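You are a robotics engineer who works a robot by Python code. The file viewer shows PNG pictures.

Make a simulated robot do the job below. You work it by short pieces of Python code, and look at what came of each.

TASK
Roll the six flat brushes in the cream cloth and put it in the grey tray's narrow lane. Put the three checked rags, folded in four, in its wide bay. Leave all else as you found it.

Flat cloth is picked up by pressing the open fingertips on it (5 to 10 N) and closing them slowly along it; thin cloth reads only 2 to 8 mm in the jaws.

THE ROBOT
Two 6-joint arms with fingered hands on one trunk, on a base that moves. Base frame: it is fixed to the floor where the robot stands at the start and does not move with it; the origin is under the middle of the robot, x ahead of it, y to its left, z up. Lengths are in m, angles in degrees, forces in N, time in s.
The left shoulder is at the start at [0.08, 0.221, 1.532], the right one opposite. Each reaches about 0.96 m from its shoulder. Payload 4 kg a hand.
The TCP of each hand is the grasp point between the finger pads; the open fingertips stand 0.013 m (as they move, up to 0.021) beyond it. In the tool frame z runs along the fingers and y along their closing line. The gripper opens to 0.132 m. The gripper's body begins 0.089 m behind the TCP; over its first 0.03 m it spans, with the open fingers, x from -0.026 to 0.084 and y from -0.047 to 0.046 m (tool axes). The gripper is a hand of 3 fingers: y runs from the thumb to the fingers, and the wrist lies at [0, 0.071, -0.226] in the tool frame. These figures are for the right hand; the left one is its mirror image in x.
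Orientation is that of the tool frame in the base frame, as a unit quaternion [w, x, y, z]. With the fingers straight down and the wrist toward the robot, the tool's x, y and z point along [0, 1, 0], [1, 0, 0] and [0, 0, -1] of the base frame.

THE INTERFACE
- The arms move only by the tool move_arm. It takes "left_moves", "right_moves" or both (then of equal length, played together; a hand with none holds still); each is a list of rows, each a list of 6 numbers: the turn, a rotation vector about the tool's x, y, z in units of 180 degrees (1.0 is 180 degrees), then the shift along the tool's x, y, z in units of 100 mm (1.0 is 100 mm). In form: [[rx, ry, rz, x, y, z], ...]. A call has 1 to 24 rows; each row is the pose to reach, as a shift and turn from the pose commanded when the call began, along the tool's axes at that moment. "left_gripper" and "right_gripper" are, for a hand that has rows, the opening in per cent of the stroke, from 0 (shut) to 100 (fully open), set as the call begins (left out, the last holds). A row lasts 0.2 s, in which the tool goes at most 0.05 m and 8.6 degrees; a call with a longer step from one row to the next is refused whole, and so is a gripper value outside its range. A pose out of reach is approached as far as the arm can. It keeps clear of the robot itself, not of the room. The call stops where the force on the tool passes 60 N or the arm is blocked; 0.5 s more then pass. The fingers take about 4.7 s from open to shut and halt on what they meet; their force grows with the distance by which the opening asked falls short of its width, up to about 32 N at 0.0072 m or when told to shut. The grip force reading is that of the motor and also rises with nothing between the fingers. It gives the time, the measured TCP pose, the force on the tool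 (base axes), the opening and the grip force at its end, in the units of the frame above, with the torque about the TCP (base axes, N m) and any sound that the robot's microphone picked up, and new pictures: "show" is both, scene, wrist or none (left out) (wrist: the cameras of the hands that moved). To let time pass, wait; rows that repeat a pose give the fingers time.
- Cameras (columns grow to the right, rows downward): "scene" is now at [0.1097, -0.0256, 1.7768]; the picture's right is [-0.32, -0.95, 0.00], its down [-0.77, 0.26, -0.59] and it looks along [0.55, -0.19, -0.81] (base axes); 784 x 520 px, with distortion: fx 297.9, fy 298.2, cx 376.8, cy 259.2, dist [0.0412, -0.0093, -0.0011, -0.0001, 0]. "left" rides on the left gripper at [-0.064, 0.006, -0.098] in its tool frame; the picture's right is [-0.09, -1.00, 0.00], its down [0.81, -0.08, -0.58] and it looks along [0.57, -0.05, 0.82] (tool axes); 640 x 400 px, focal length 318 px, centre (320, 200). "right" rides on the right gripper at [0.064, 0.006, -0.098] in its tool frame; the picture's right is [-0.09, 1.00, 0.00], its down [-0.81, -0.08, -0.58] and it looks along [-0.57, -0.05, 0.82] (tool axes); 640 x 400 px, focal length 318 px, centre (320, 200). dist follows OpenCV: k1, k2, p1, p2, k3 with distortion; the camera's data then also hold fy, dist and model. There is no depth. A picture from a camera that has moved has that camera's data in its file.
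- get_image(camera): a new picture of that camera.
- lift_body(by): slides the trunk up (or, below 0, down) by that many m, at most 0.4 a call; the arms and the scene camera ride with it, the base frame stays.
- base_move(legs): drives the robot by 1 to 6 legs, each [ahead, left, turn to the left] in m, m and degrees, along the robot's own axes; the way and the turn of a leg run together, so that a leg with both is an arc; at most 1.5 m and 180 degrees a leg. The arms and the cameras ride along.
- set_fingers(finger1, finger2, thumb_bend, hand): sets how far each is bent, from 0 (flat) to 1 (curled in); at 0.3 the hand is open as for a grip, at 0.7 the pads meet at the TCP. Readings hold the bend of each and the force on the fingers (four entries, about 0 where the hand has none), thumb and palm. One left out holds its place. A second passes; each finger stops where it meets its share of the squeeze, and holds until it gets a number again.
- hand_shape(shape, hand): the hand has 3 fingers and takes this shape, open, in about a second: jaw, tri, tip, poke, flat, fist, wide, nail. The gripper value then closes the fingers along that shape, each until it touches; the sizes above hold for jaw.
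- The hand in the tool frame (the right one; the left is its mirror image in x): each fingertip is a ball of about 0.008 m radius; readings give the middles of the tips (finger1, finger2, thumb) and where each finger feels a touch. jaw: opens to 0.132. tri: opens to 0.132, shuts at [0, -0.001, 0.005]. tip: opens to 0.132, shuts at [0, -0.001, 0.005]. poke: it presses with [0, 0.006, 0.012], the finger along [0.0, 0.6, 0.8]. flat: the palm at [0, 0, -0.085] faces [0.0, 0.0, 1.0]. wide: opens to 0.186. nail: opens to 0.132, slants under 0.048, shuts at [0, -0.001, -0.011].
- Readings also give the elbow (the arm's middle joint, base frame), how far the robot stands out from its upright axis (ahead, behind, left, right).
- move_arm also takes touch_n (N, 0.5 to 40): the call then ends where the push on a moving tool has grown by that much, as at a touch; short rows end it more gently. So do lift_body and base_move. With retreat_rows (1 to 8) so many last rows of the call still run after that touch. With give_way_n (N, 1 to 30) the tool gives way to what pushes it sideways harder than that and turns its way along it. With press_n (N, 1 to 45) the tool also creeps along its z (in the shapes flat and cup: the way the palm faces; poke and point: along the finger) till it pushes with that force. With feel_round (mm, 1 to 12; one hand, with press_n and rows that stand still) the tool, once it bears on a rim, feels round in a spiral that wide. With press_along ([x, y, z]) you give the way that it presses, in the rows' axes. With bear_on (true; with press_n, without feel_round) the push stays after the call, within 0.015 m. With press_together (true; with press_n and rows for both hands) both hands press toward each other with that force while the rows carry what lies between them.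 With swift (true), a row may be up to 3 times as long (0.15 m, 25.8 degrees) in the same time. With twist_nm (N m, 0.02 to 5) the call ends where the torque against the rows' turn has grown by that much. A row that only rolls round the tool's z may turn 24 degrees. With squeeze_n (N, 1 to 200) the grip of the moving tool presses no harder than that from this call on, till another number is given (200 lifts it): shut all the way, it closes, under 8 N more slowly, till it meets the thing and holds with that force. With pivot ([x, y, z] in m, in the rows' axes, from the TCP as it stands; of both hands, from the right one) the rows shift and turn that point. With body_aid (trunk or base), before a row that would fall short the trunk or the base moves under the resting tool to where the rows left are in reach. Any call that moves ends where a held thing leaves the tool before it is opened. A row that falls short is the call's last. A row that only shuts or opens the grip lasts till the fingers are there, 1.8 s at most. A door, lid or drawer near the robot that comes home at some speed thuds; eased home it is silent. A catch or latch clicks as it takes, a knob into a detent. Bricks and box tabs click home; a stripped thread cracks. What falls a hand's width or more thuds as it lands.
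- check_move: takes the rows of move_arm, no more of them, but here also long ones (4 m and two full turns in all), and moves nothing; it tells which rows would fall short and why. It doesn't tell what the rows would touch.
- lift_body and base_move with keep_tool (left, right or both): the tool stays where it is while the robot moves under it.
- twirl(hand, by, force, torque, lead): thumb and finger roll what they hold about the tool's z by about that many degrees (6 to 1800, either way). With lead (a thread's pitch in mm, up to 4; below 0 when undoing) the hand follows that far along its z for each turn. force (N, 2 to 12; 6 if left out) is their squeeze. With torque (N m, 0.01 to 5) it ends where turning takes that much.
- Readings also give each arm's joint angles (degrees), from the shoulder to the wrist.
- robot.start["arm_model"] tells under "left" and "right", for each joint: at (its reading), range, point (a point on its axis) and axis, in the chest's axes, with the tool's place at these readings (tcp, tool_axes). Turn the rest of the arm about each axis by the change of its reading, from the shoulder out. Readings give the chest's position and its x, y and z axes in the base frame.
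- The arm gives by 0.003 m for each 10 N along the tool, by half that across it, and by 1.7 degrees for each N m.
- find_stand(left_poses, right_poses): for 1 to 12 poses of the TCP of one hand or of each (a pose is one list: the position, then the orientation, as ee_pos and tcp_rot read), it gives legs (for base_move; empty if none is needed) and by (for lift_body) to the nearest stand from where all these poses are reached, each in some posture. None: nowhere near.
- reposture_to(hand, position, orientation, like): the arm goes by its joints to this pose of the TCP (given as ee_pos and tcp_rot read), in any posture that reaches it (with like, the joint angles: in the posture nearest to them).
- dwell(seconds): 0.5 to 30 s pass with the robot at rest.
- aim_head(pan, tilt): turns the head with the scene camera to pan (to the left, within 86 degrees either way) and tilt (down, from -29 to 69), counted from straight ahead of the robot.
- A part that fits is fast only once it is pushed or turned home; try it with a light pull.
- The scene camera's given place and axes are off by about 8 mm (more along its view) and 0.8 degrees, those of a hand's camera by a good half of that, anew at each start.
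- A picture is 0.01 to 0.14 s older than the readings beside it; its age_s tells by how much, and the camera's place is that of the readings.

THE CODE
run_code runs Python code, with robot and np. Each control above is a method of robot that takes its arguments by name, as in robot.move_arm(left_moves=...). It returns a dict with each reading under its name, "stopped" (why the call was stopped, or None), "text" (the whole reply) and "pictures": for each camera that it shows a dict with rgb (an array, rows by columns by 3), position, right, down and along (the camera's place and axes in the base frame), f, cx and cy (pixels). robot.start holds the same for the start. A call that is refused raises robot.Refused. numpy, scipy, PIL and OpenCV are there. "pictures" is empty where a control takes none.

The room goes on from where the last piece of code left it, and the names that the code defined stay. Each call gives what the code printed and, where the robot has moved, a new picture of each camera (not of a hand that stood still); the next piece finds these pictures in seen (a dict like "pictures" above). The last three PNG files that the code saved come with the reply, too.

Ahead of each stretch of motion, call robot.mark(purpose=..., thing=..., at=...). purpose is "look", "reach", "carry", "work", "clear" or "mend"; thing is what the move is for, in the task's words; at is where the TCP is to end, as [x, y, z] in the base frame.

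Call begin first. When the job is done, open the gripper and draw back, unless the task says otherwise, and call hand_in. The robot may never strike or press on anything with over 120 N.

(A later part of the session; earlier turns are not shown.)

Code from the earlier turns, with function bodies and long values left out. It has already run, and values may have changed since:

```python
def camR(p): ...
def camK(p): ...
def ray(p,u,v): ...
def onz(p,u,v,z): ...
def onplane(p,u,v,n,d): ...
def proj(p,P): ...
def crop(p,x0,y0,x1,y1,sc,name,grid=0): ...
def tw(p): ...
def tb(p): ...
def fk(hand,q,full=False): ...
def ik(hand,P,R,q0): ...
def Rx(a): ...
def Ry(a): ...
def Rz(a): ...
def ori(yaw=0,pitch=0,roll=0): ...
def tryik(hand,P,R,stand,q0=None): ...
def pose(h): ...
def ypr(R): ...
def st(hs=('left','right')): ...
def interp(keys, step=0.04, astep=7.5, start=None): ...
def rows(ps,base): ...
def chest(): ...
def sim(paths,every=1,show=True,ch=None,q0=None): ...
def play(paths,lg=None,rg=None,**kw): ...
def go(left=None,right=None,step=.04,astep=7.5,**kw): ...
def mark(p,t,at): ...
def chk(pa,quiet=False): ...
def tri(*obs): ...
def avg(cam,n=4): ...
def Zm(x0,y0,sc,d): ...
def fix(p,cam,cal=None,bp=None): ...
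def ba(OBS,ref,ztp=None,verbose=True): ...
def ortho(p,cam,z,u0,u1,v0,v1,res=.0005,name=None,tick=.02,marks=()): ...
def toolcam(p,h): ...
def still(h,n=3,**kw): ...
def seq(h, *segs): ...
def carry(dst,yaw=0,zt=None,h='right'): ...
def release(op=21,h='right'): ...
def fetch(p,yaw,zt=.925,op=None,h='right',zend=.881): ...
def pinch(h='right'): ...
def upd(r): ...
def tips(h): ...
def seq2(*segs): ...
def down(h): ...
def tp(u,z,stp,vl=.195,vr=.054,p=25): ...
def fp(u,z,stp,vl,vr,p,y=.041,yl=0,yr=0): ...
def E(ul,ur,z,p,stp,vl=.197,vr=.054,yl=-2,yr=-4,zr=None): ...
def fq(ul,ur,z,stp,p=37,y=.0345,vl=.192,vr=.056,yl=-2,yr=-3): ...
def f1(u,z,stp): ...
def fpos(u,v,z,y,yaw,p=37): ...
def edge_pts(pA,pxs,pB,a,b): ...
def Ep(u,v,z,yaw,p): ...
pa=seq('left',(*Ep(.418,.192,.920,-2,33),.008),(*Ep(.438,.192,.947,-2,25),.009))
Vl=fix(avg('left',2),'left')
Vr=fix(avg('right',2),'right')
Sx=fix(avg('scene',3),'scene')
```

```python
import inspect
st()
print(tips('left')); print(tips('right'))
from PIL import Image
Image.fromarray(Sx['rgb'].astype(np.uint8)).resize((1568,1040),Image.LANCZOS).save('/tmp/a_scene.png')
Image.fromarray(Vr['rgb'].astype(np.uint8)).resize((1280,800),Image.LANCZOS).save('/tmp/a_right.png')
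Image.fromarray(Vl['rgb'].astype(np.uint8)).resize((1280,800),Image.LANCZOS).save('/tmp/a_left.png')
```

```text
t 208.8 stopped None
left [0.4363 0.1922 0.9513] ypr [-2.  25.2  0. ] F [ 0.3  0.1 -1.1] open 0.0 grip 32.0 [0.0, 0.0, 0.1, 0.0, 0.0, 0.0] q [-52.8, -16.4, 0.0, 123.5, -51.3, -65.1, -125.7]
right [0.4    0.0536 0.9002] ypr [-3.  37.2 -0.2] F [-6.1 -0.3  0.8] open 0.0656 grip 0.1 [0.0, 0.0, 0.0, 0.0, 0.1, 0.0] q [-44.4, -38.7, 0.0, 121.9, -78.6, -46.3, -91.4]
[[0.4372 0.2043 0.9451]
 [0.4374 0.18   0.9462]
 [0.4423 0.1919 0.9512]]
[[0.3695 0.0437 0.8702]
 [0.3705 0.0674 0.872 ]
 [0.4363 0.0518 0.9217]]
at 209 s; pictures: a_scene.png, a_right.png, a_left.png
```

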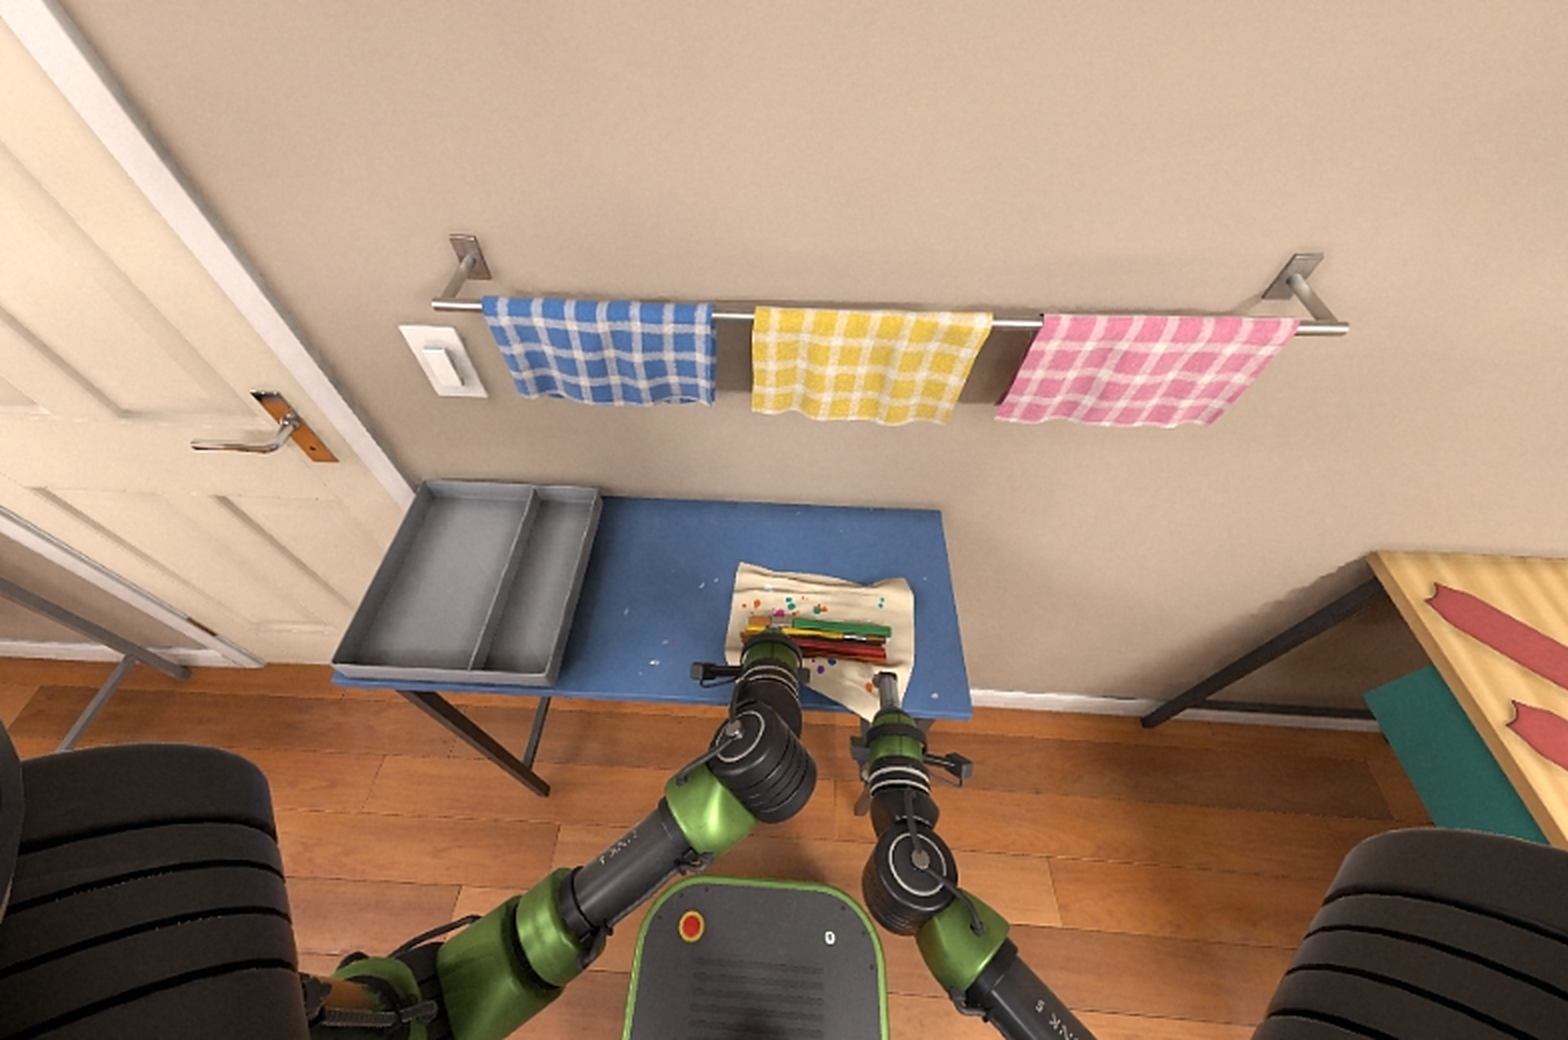

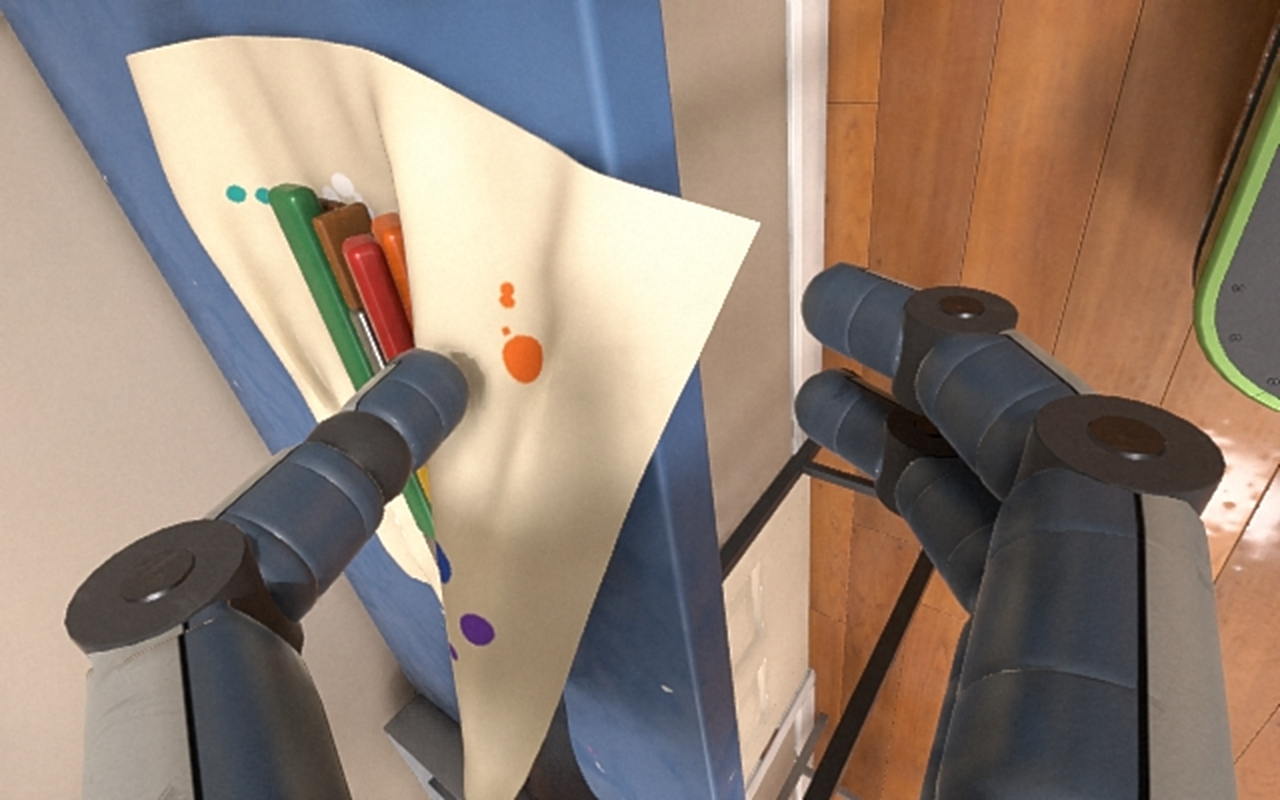

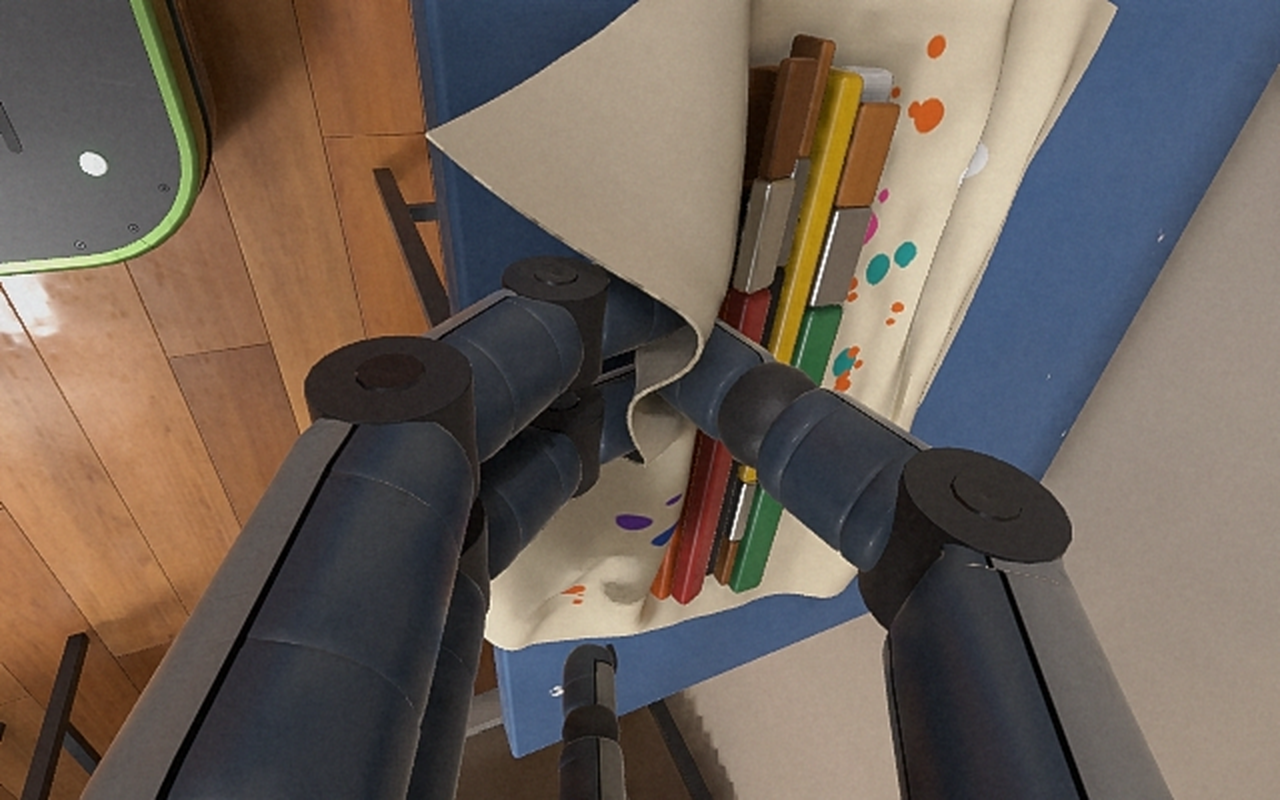

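```python
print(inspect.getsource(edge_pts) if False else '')
print(tri((Vr,379.5,111),(Sx,435.5,361)))
try:
    print(edge_pts(Vr,[(379.5,111),(350,180),(320,245),(283,340)],Sx,(401,342),(435,360)))
except Exception as e: print('err',e)
crop(Sx,380,310,480,390,10,'/tmp/a1.png',grid=10)
crop(Vl,200,220,440,380,5,'/tmp/a2.png',grid=20)
for P in tips('right'): print(proj(Sx,P),proj(Vr,P),proj(Vl,P))
```

```text
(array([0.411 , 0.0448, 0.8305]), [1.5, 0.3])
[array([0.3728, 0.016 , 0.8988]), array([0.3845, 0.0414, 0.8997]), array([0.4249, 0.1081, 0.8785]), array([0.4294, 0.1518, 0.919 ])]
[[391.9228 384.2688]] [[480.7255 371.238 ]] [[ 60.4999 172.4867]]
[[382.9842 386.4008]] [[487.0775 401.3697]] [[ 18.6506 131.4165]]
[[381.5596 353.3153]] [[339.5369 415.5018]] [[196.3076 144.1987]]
at 209 s; pictures: a1.png, a2.png
```

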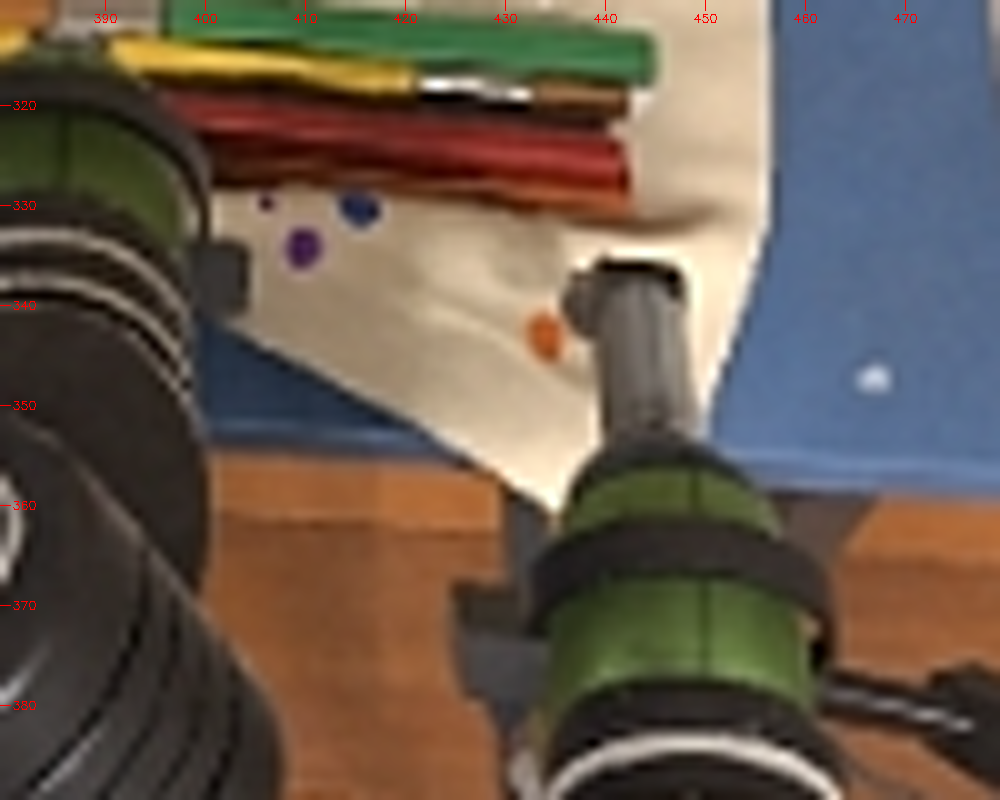

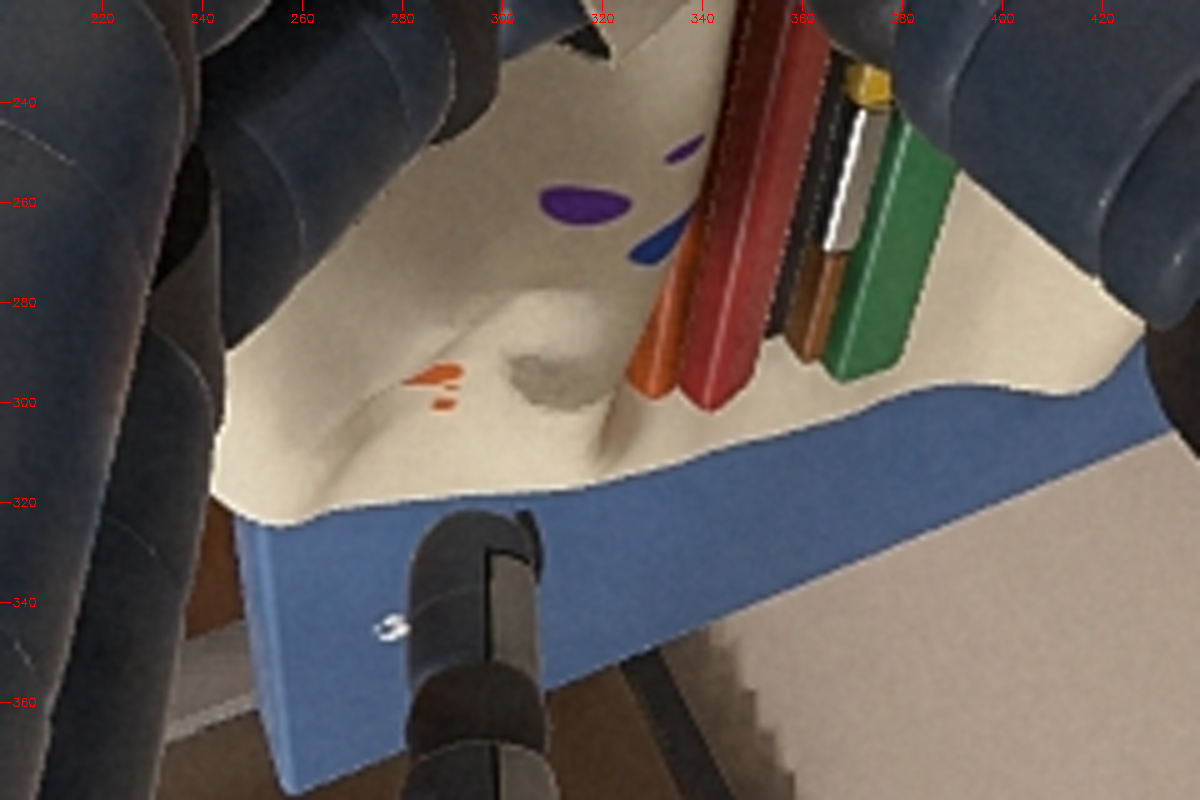

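```python
for P in tips('right'): print(proj(Sx,tb(P)),proj(Vr,tb(P)),proj(Vl,tb(P)))
A=np.array([0.434,0.180,0.952])
for z in [0.86,0.865,0.87,0.875,0.88,0.885,0.89,0.90]:
    c=onz(Vr,379.5,111,z); print(z,c,np.linalg.norm(c-A), onz(Vr,295,86,z))
print(tri((Vr,261,179),(Sx,434,343.3),(Vl,287,294.5)))
print(tri((Vr,238.5,314.5),(Sx,409.8,334.3),(Vl,316.5,260.5)))
print(tw(Vr['position']),tw(Sx['position']),tw(Vl['position']))
```

```text
[[439.0091 372.6989]] [[425.8794 155.8582]] [[186.0333 306.634 ]]
[[429.982  371.4489]] [[418.7223 207.5302]] [[181.9562 287.163 ]]
[[437.4317 340.3704]] [[216.6827 200.4505]] [[295.1854 327.8237]]
0.86 [ 0.3819 -0.1022  0.86  ] 0.301393300936028 [ 0.422 -0.125  0.86 ]
0.865 [ 0.3786 -0.1033  0.865 ] 0.3015032886574076 [ 0.417  -0.1251  0.865 ]
0.87 [ 0.3754 -0.1044  0.87  ] 0.3017357659046692 [ 0.412  -0.1252  0.87  ]
0.875 [ 0.3721 -0.1055  0.875 ] 0.30209044988819306 [ 0.407  -0.1253  0.875 ]
0.88 [ 0.3688 -0.1065  0.88  ] 0.3025669108378388 [ 0.402  -0.1254  0.88  ]
0.885 [ 0.3655 -0.1076  0.885 ] 0.30316457459106744 [ 0.3969 -0.1255  0.885 ]
0.89 [ 0.3622 -0.1087  0.89  ] 0.30388272601900446 [ 0.3919 -0.1256  0.89  ]
0.9 [ 0.3556 -0.1108  0.9   ] 0.3056769525862936 [ 0.3819 -0.1258  0.9   ]
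(array([0.4383, 0.0567, 0.8962]), [0.8, 0.3, 1.5])
(array([0.4441, 0.1242, 0.9308]), [0.8, 0.3, 1.0])
[ 0.3305 -0.0168  0.9762] [0.1398 0.1873 1.6807] [0.3869 0.251  1.0406]
at 209 s; pictures: none, as the robot has not moved
```

```python
for z in [0.85,0.86,0.865,0.87,0.875,0.88,0.885,0.89,0.90]:
    c=tw(onz(Vr,379.5,111,z)); print(z,c,round(np.linalg.norm(c-A),4), tw(onz(Vr,295,86,z)))
# plane of the edge in the right cam and in the scene cam
def ray(p,u,v):
    a=tw(onz(p,u,v,0.5)); o=tw(p['position']); d=a-o; return o,d/np.linalg.norm(d)
for px in [(379.5,111),(350,180),(320,245),(300,300),(283,340),(265,395)]:
    o,d=ray(Vr,*px)
    print(px,[np.round(o+d*(z-o[2])/d[2],4).tolist() for z in (0.875,0.89,0.905,0.92)])
for px in [(401,342),(410,346.5),(420,351.5),(430,357),(435,360.5)]:
    o,d=ray(Sx,*px)
    print(px,[np.round(o+d*(z-o[2])/d[2],4).tolist() for z in (0.875,0.89,0.905,0.92,0.935)])
```

```text
0.85 [0.3995 0.0367 0.85  ] 0.1792 [0.4488 0.0281 0.85  ]
0.86 [0.394  0.0325 0.86  ] 0.1784 [0.4394 0.0246 0.86  ]
0.865 [0.3913 0.0304 0.865 ] 0.1783 [0.4348 0.0228 0.865 ]
0.87 [0.3886 0.0282 0.87  ] 0.1784 [0.4301 0.021  0.87  ]
0.875 [0.3858 0.0261 0.875 ] 0.1787 [0.4254 0.0192 0.875 ]
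0.88 [0.3831 0.024  0.88  ] 0.1792 [0.4207 0.0175 0.88  ]
0.885 [0.3804 0.0219 0.885 ] 0.1799 [0.416  0.0157 0.885 ]
0.89 [0.3776 0.0198 0.89  ] 0.1808 [0.4113 0.0139 0.89  ]
0.9 [0.3722 0.0155 0.9   ] 0.1832 [0.4019 0.0103 0.9   ]
Traceback (most recent call last):
  File "code2", line 14, in onz
    o,r=ray(p,u,v); return o+r*(z-o[2])/r[2]
        ~~~^^^^^^^
  File "code87", line 6, in ray
    a=tw(onz(p,u,v,0.5)); o=tw(p['position']); d=a-o; return o,d/np.linalg.norm(d)
         ~~~^^^^^^^^^^^
  File "code2", line 14, in onz
    o,r=ray(p,u,v); return o+r*(z-o[2])/r[2]
        ~~~^^^^^^^
  File "code87", line 6, in ray
    a=tw(onz(p,u,v,0.5)); o=tw(p['position']); d=a-o; return o,d/np.linalg.norm(d)
         ~~~^^^^^^^^^^^
RecursionError: maximum recursion depth exceeded
at 209 s; pictures: none, as the robot has not moved
```

```python
import cv2
print({k:(v if k!='rgb' else v.shape) for k,v in Sx.items()})
print({k:(v if k!='rgb' else v.shape) for k,v in Vr.items()})
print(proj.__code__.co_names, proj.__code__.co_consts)
def ray(p,u,v):
    f=p['f']; fy=p.get('fy',f) or f
    K=np.array([[f,0,p['cx']],[0,fy,p['cy']],[0,0,1.]])
    d=p.get('dist',None)
    d=np.zeros(5) if d is None else np.array(d,float)
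    x,y=cv2.undistortPoints(np.array([[[u,v]]],float),K,d)[0,0]
    r=x*np.array(p['right'])+y*np.array(p['down'])+np.array(p['along'])
    return np.array(p['position'],float), r/np.linalg.norm(r)
for p in (Sx,Vr):
    print(proj(p,onz(p,100,80,0.88)))
print(tri((Vr,261,179),(Sx,434,343.3),(Vl,287,294.5)))
def wray(p,u,v):
    o,r=ray(p,u,v); return tw(o),tw(r)
for px in [(379.5,111),(350,180),(320,245),(300,300),(283,340),(265,395)]:
    o,d=wray(Vr,*px)
    print(px,[np.round(o+d*(z-o[2])/d[2],4).tolist() for z in (0.875,0.89,0.905,0.92)])
for px in [(401,342),(410,346.5),(420,351.5),(430,357),(435,360.5)]:
    o,d=wray(Sx,*px)
    print(px,[np.round(o+d*(z-o[2])/d[2],4).tolist() for z in (0.875,0.89,0.905,0.92,0.935)])
```

```text
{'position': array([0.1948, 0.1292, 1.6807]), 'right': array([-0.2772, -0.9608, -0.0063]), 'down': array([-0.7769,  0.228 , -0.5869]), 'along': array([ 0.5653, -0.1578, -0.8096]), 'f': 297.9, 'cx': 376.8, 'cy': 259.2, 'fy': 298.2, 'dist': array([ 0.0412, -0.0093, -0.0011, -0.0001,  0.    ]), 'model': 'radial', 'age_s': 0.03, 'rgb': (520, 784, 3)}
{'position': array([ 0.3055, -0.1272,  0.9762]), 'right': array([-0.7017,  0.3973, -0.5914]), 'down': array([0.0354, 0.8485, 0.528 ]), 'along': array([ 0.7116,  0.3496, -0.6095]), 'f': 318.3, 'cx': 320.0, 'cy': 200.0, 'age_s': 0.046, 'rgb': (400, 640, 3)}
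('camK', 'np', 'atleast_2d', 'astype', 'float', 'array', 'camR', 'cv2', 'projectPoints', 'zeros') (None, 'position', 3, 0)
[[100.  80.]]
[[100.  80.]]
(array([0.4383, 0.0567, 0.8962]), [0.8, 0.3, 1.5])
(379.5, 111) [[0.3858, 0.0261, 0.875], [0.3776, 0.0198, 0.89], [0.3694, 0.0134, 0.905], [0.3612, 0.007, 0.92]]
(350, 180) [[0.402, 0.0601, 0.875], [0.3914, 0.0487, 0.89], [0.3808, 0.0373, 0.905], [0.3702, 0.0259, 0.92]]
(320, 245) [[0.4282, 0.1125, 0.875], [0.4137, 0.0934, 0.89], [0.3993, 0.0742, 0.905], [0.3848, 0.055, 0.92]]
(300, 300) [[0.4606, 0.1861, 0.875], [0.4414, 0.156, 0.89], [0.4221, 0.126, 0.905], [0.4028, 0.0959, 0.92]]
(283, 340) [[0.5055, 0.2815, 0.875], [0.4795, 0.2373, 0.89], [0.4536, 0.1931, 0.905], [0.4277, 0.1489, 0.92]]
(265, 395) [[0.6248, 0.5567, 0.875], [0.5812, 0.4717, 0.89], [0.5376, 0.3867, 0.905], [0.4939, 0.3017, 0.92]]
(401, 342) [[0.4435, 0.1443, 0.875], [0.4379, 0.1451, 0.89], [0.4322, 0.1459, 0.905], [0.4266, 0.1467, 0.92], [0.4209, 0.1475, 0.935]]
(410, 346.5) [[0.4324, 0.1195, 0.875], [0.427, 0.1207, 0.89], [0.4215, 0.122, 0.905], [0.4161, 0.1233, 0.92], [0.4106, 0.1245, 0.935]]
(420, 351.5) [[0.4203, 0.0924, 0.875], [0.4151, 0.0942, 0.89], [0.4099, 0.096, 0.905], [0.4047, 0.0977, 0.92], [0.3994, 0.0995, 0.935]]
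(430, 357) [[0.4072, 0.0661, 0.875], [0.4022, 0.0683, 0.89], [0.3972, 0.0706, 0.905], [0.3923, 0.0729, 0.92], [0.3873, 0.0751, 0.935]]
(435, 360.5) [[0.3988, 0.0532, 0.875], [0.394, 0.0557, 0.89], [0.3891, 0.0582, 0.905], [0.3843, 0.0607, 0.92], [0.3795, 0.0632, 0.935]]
at 209 s; pictures: none, as the robot has not moved
```

```python
y=0.0656/2+0.008
P1=fpos(0.403,0.062,0.870,y,-3); P2=fpos(0.404,0.062,0.890,y,-3); P3=fpos(0.412,0.060,0.903,y,-3)
print(P1[0],P2[0],P3[0])
mark('reach','cream cloth near edge',P3[0])
pa=seq('right',(P1[0],P1[1],0.012),(P2[0],P2[1],0.01),(P3[0],P3[1],0.01))
print(chk(pa))
r=play(pa)
st(['right']); print(tips('right'))
```

```text
[0.4325 0.0599 0.8985] [0.4335 0.0599 0.9185] [0.4415 0.0579 0.9315]
every row is in reach
right fingertips at the last pose, as now bent (base frame): [[0.404, -0.093, 0.902], [0.413, -0.071, 0.903], [0.468, -0.109, 0.953]]
True
t 210.9 stopped None
right [0.442  0.0578 0.9307] ypr [-3.1 36.7  0.1] F [-6.3 -0.5  0.5] open 0.0656 grip 0.0 [0.0, 0.1, 0.0, 0.0, 0.0, 0.0] q [-34.7, -33.8, 0.0, 125.2, -66.8, -39.5, -107.2]
[[0.4112 0.0482 0.9009]
 [0.4124 0.0718 0.9029]
 [0.4785 0.0559 0.9519]]
at 211 s; pictures: scene, right
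```

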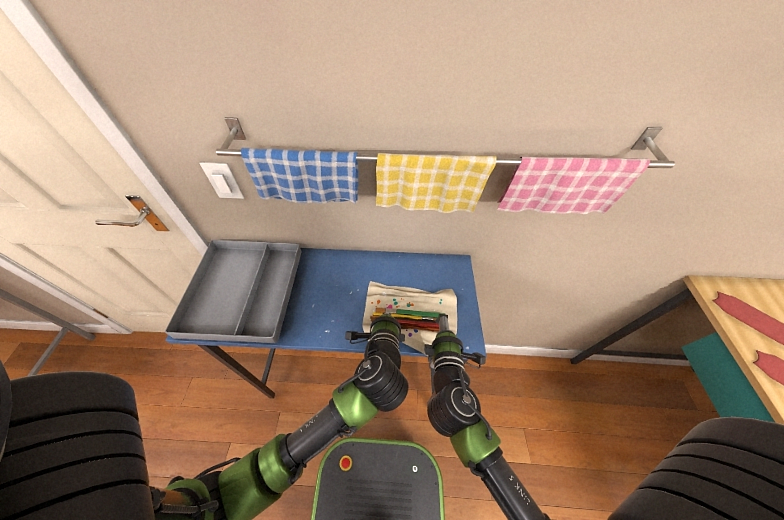

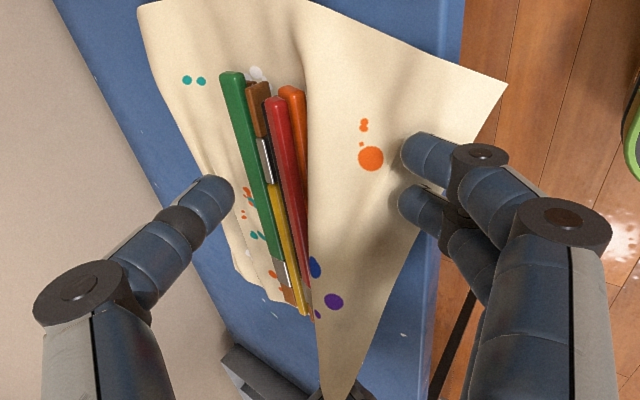

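```python
Vr2=fix(avg('right',3),'right')
crop(Vr2,280,0,600,400,3,'/tmp/a1.png',grid=20)
print(tri((Vr,379.5,111),(Vr2,508,83)))
print(tri((Vr,261,179),(Vr2,370.5,158.5)))
print(tri((Vr,238.5,314.5),(Vr2,333.5,301.5)))
for a,b in [((413,245),(372,365))]:
    print(edge_pts(Vr,[(379.5,111),(350,180),(320,245),(300,300),(283,340)],Vr2,a,b))
```

```text
(array([0.3945, 0.0329, 0.8592]), [0.2, 0.2])
(array([0.4382, 0.0571, 0.8958]), [0.4, 0.4])
(array([0.4449, 0.1251, 0.93  ]), [0.1, 0.1])
[array([0.4237, 0.0555, 0.8057]), array([0.4215, 0.0812, 0.8473]), array([0.4186, 0.0998, 0.885 ]), array([0.419 , 0.1211, 0.9074]), array([0.4181, 0.1325, 0.9256])]
at 211 s; pictures: a1.png
```

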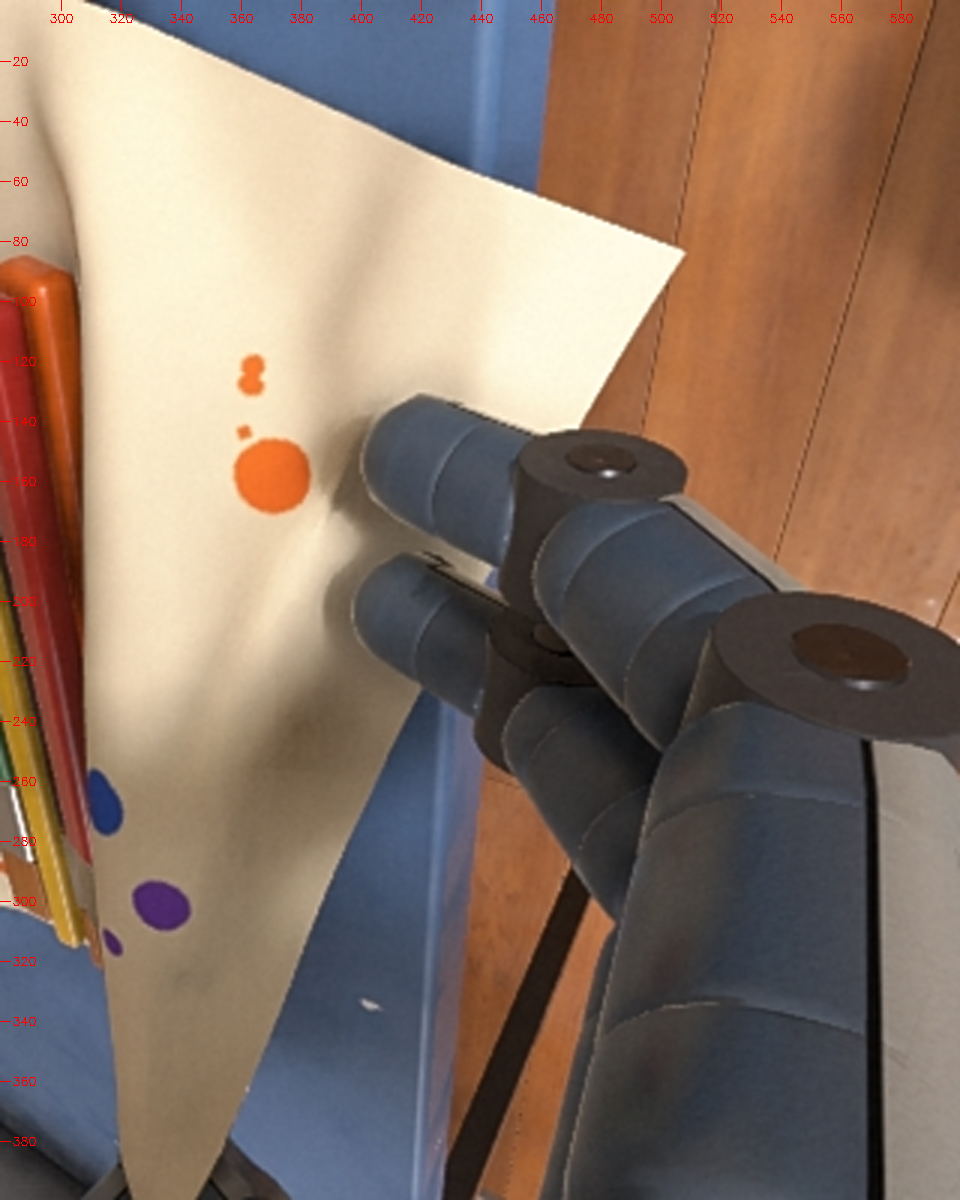

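```python
ks=[(0.392,0.085,0.905,3,0.02),(0.391,0.117,0.892,8,0.02),(0.426,0.117,0.8915,8,0.012),(0.424,0.092,0.897,4,0.012),(0.420,0.064,0.903,-3,0.012)]
segs=[(*fpos(a,b,c,y,yw),s) for a,b,c,yw,s in ks]
mark('mend','cream cloth near edge',segs[-1][0])
pa=seq('right',*segs)
print(chk(pa))
```

```text
every row is in reach
right fingertips at the last pose, as now bent (base frame): [[0.412, -0.092, 0.903], [0.421, -0.07, 0.904], [0.477, -0.107, 0.954]]
True
at 211 s; pictures: scene
```

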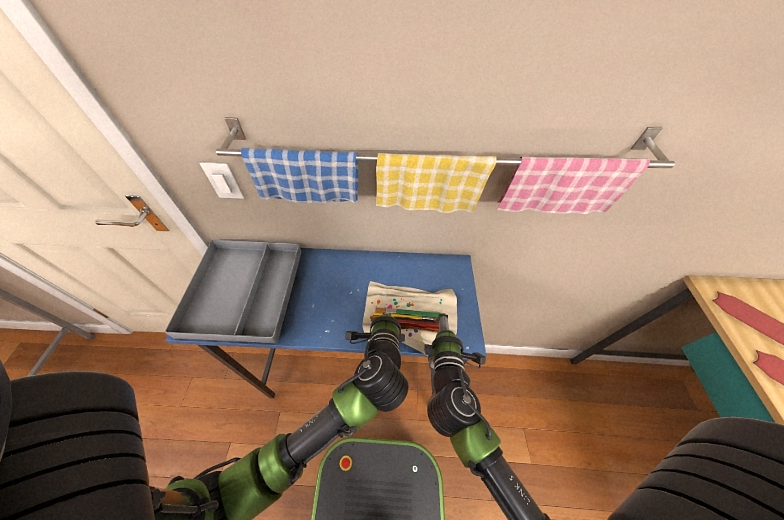

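```python
pa=seq('right',*segs[:3])
r=play(pa)
st(['right']); print(tips('right'))
```

```text
t 212.8 stopped None
right [0.4552 0.1227 0.9194] ypr [ 7.7 37.  -0.2] F [-6.5 -0.7  0.4] open 0.0656 grip 0.2 [0.0, 0.0, 0.0, 0.0, 0.1, 0.0] q [-44.5, -26.7, 0.0, 119.3, -67.2, -42.4, -113.9]
[[0.4266 0.1053 0.891 ]
 [0.4242 0.1289 0.8902]
 [0.4913 0.1288 0.9406]]
at 213 s; pictures: scene, right
```

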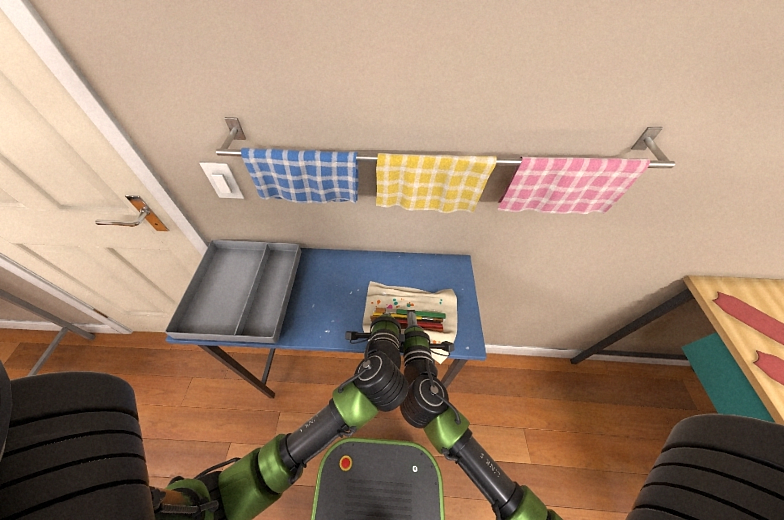

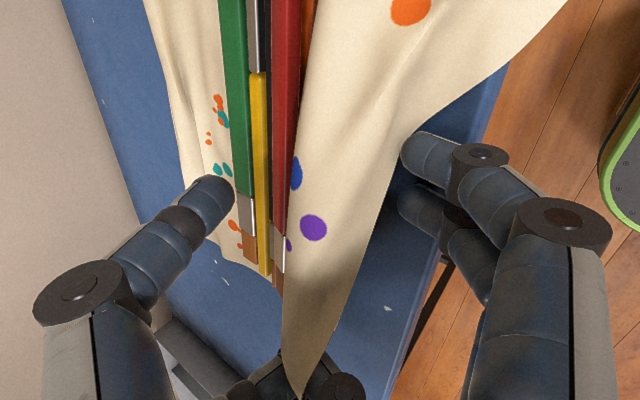

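```python
Vr3=fix(avg('right',4),'right'); Vl3=fix(avg('left',4),'left'); S3=fix(avg('scene',4),'scene')
crop(Vr3,280,0,600,400,3,'/tmp/a1.png',grid=20)
crop(Vl3,160,100,480,400,4,'/tmp/a2.png',grid=20)
crop(S3,350,270,490,390,8,'/tmp/a3.png',grid=10)
```

```text
at 213 s; pictures: a1.png, a2.png, a3.png
```

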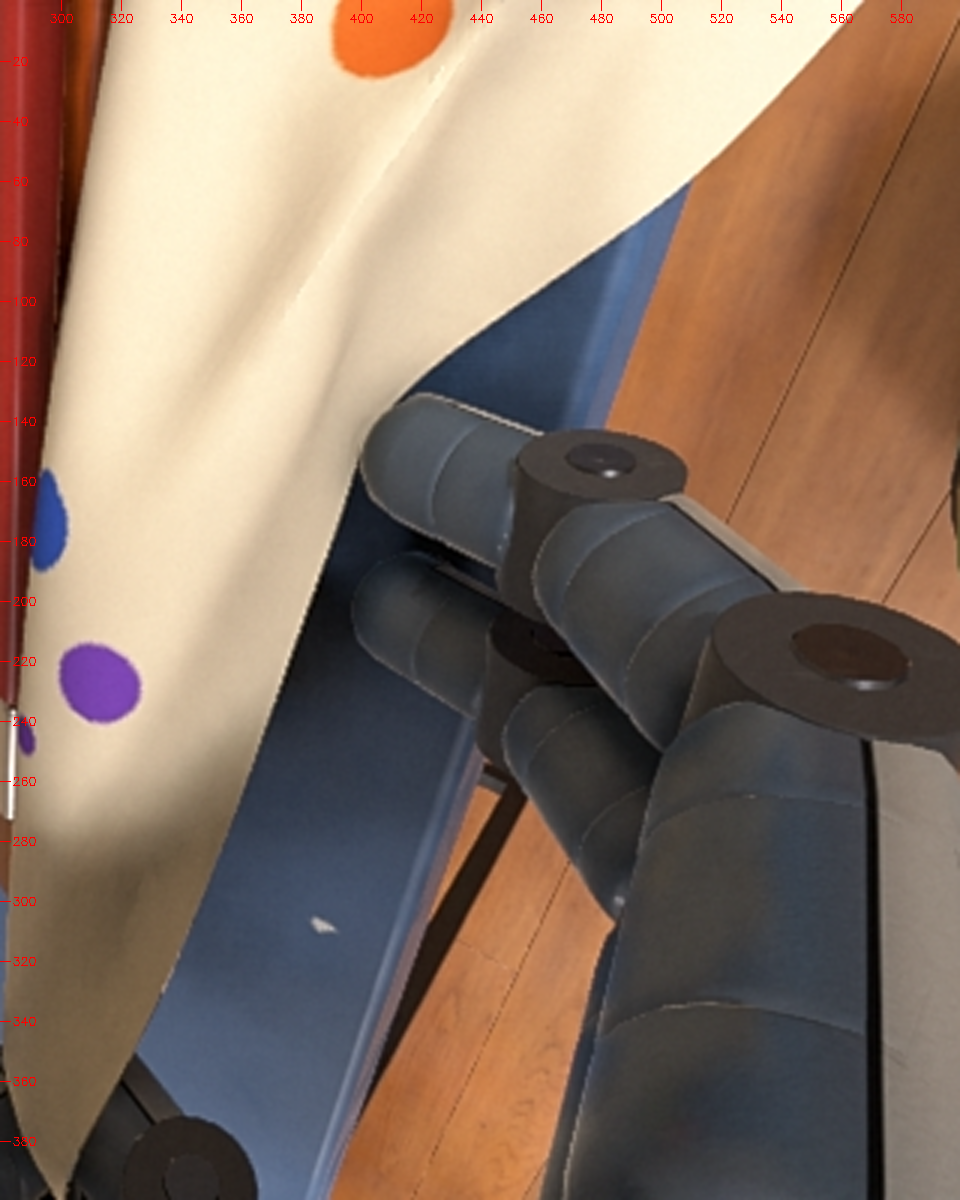

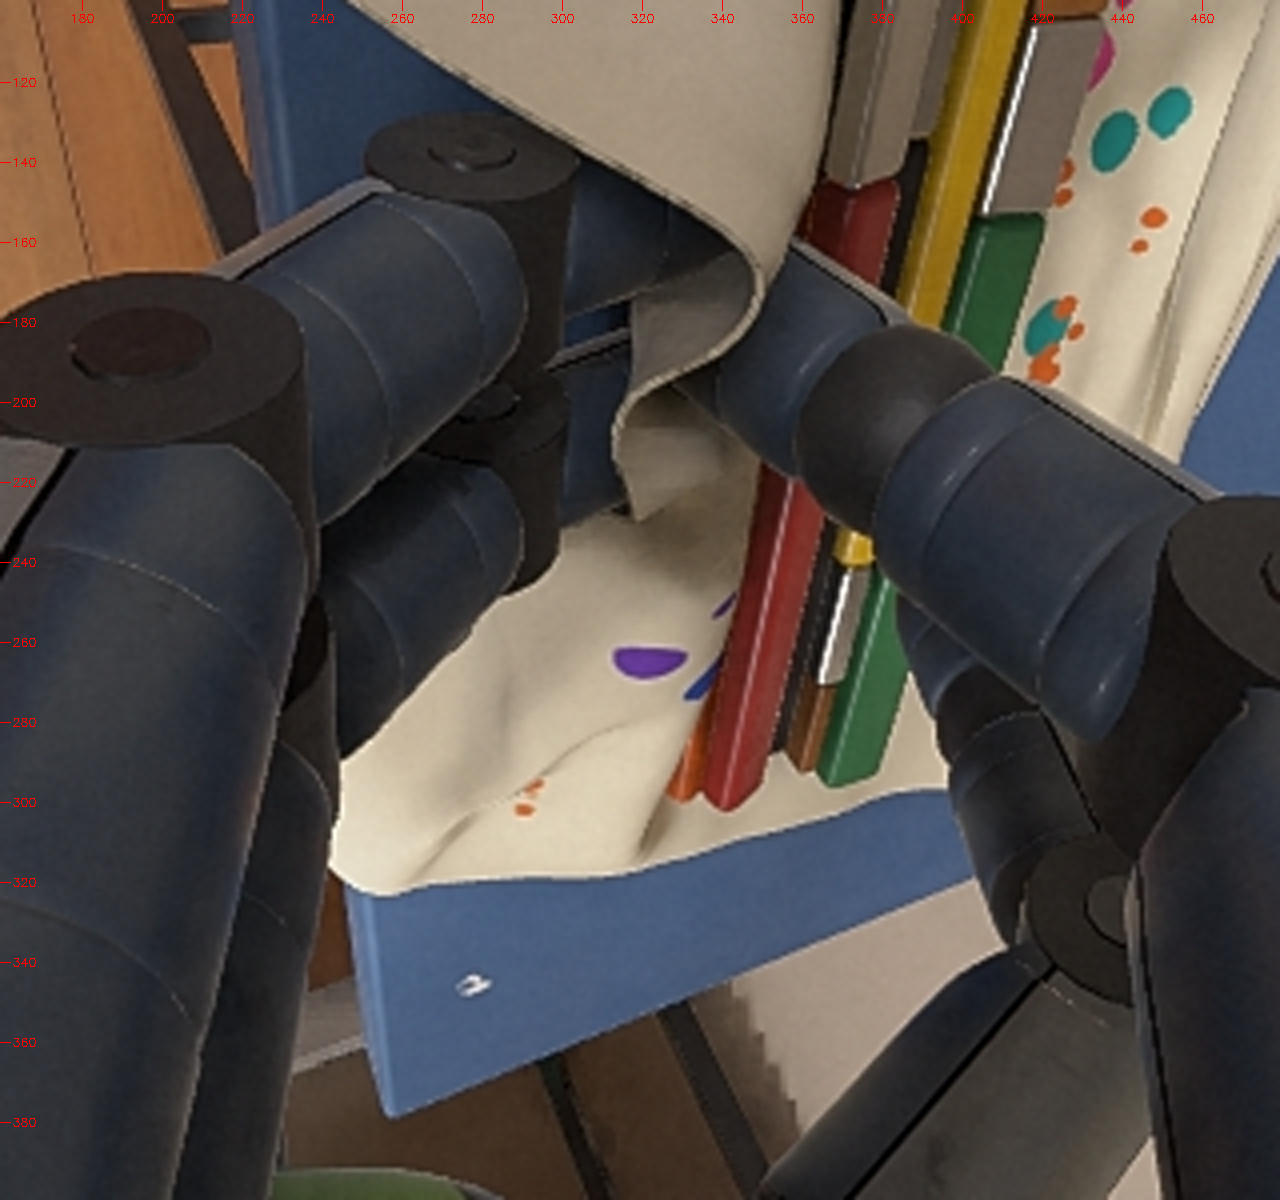

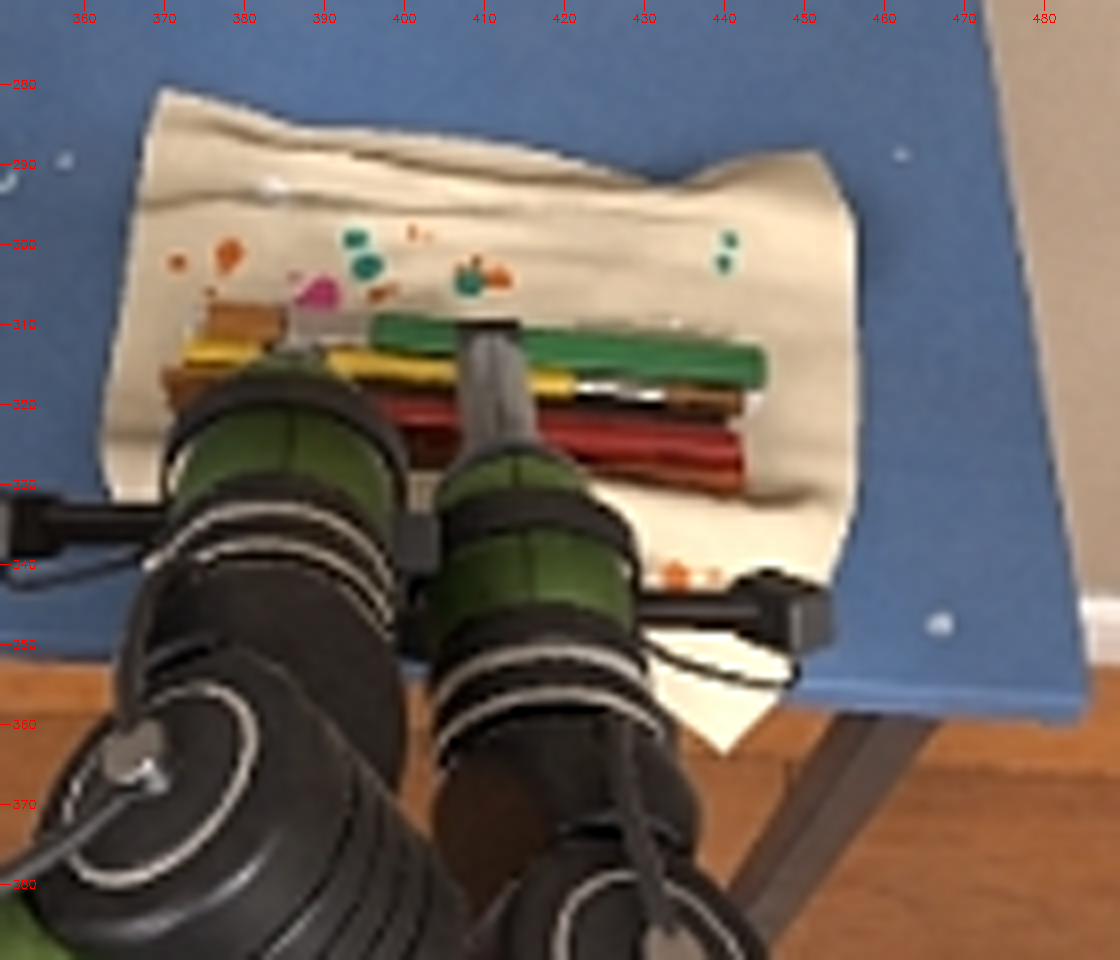

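```python
Pl,Rl=pose('left')
print(Pl, Ep(0.44,0.192,0.95,-2,25)[0])
Pn=Pl+np.array([0.030,0.0,0.012])
mark('work','cream cloth near edge',Pn)
pa=seq('left',(Pl+np.array([0.015,0,0.008]),Rl,0.012),(Pn,Rl,0.012))
if chk(pa,True):
    r=play(pa)
st()
Vr4=fix(avg('right',3),'right')
crop(Vr4,200,0,640,400,2,'/tmp/a1.png',grid=20)
```

```text
[0.4368 0.1927 0.951 ] [0.4379 0.192  0.9545]
t 214.7 stopped None
left [0.4669 0.1926 0.963 ] ypr [-2.  25.2  0. ] F [-1.  -0.4 -1.2] open 0.0 grip 31.8 [0.0, 0.0, 0.0, 0.1, 0.0, 0.0] q [-48.0, -12.9, 0.0, 122.6, -47.4, -63.4, -131.2]
right [0.4551 0.1225 0.9195] ypr [ 7.7 37.1 -0. ] F [-6.7 -0.5  0.6] open 0.0656 grip 0.1 [0.0, 0.0, 0.0, 0.0, 0.0, 0.1] q [-44.5, -26.7, 0.0, 119.3, -67.3, -42.4, -113.8]
at 215 s; pictures: scene, left, a1.png
```

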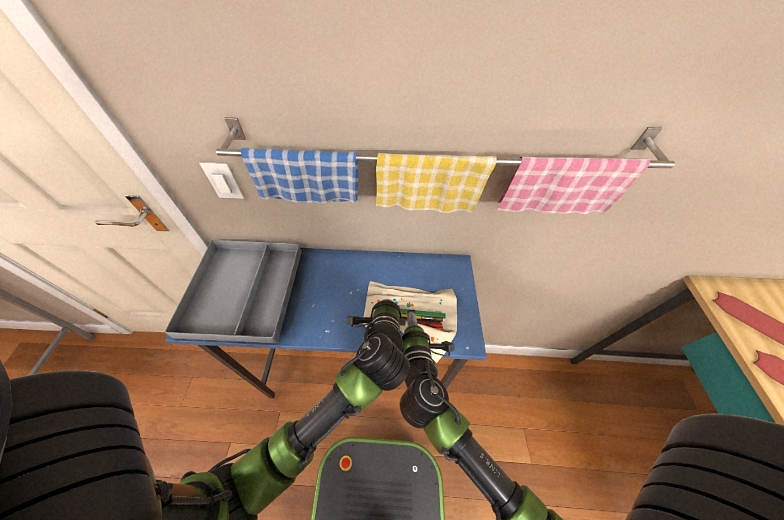

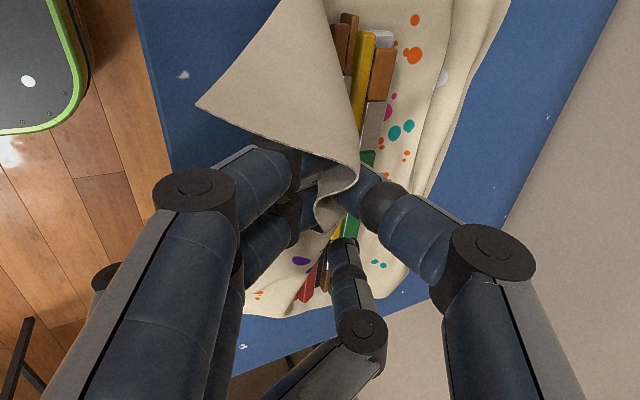

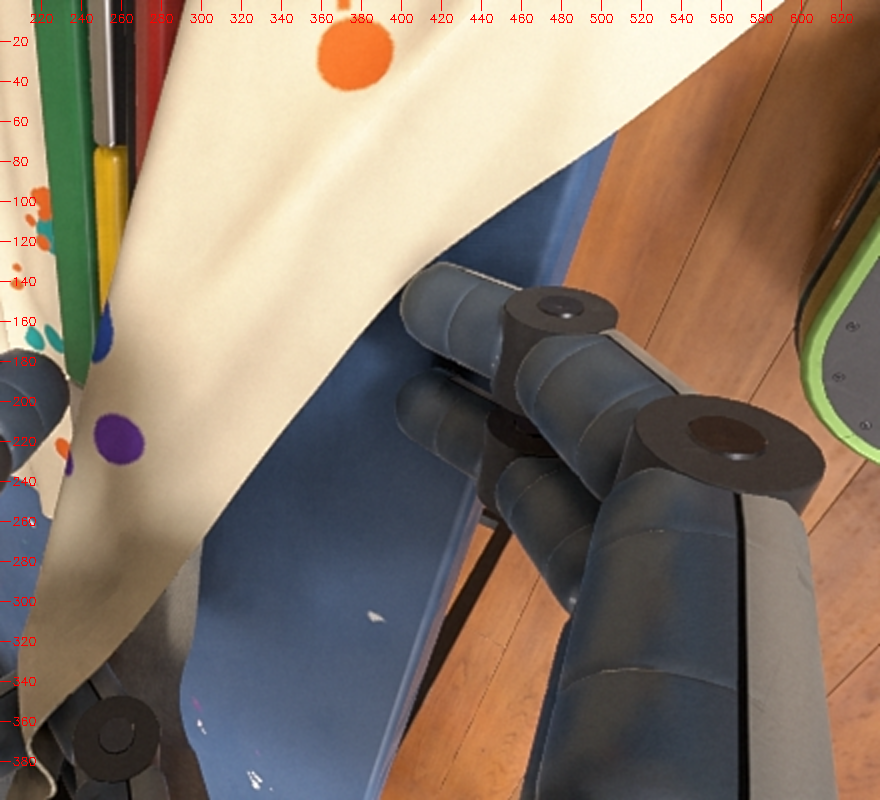

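```python
P1=fpos(0.398,0.110,0.8915,y,6)
mark('mend','cream cloth near edge',P1[0])
r=play(seq('right',(P1[0],P1[1],0.016)))
Vr5=fix(avg('right',3),'right'); S5=fix(avg('scene',3),'scene'); Vl5=fix(avg('left',3),'left')
crop(Vr5,160,0,600,400,2,'/tmp/a1.png',grid=20)
crop(S5,350,270,490,390,8,'/tmp/a3.png',grid=10)
```

```text
at 216 s; pictures: scene, right, a1.png, a3.png
```

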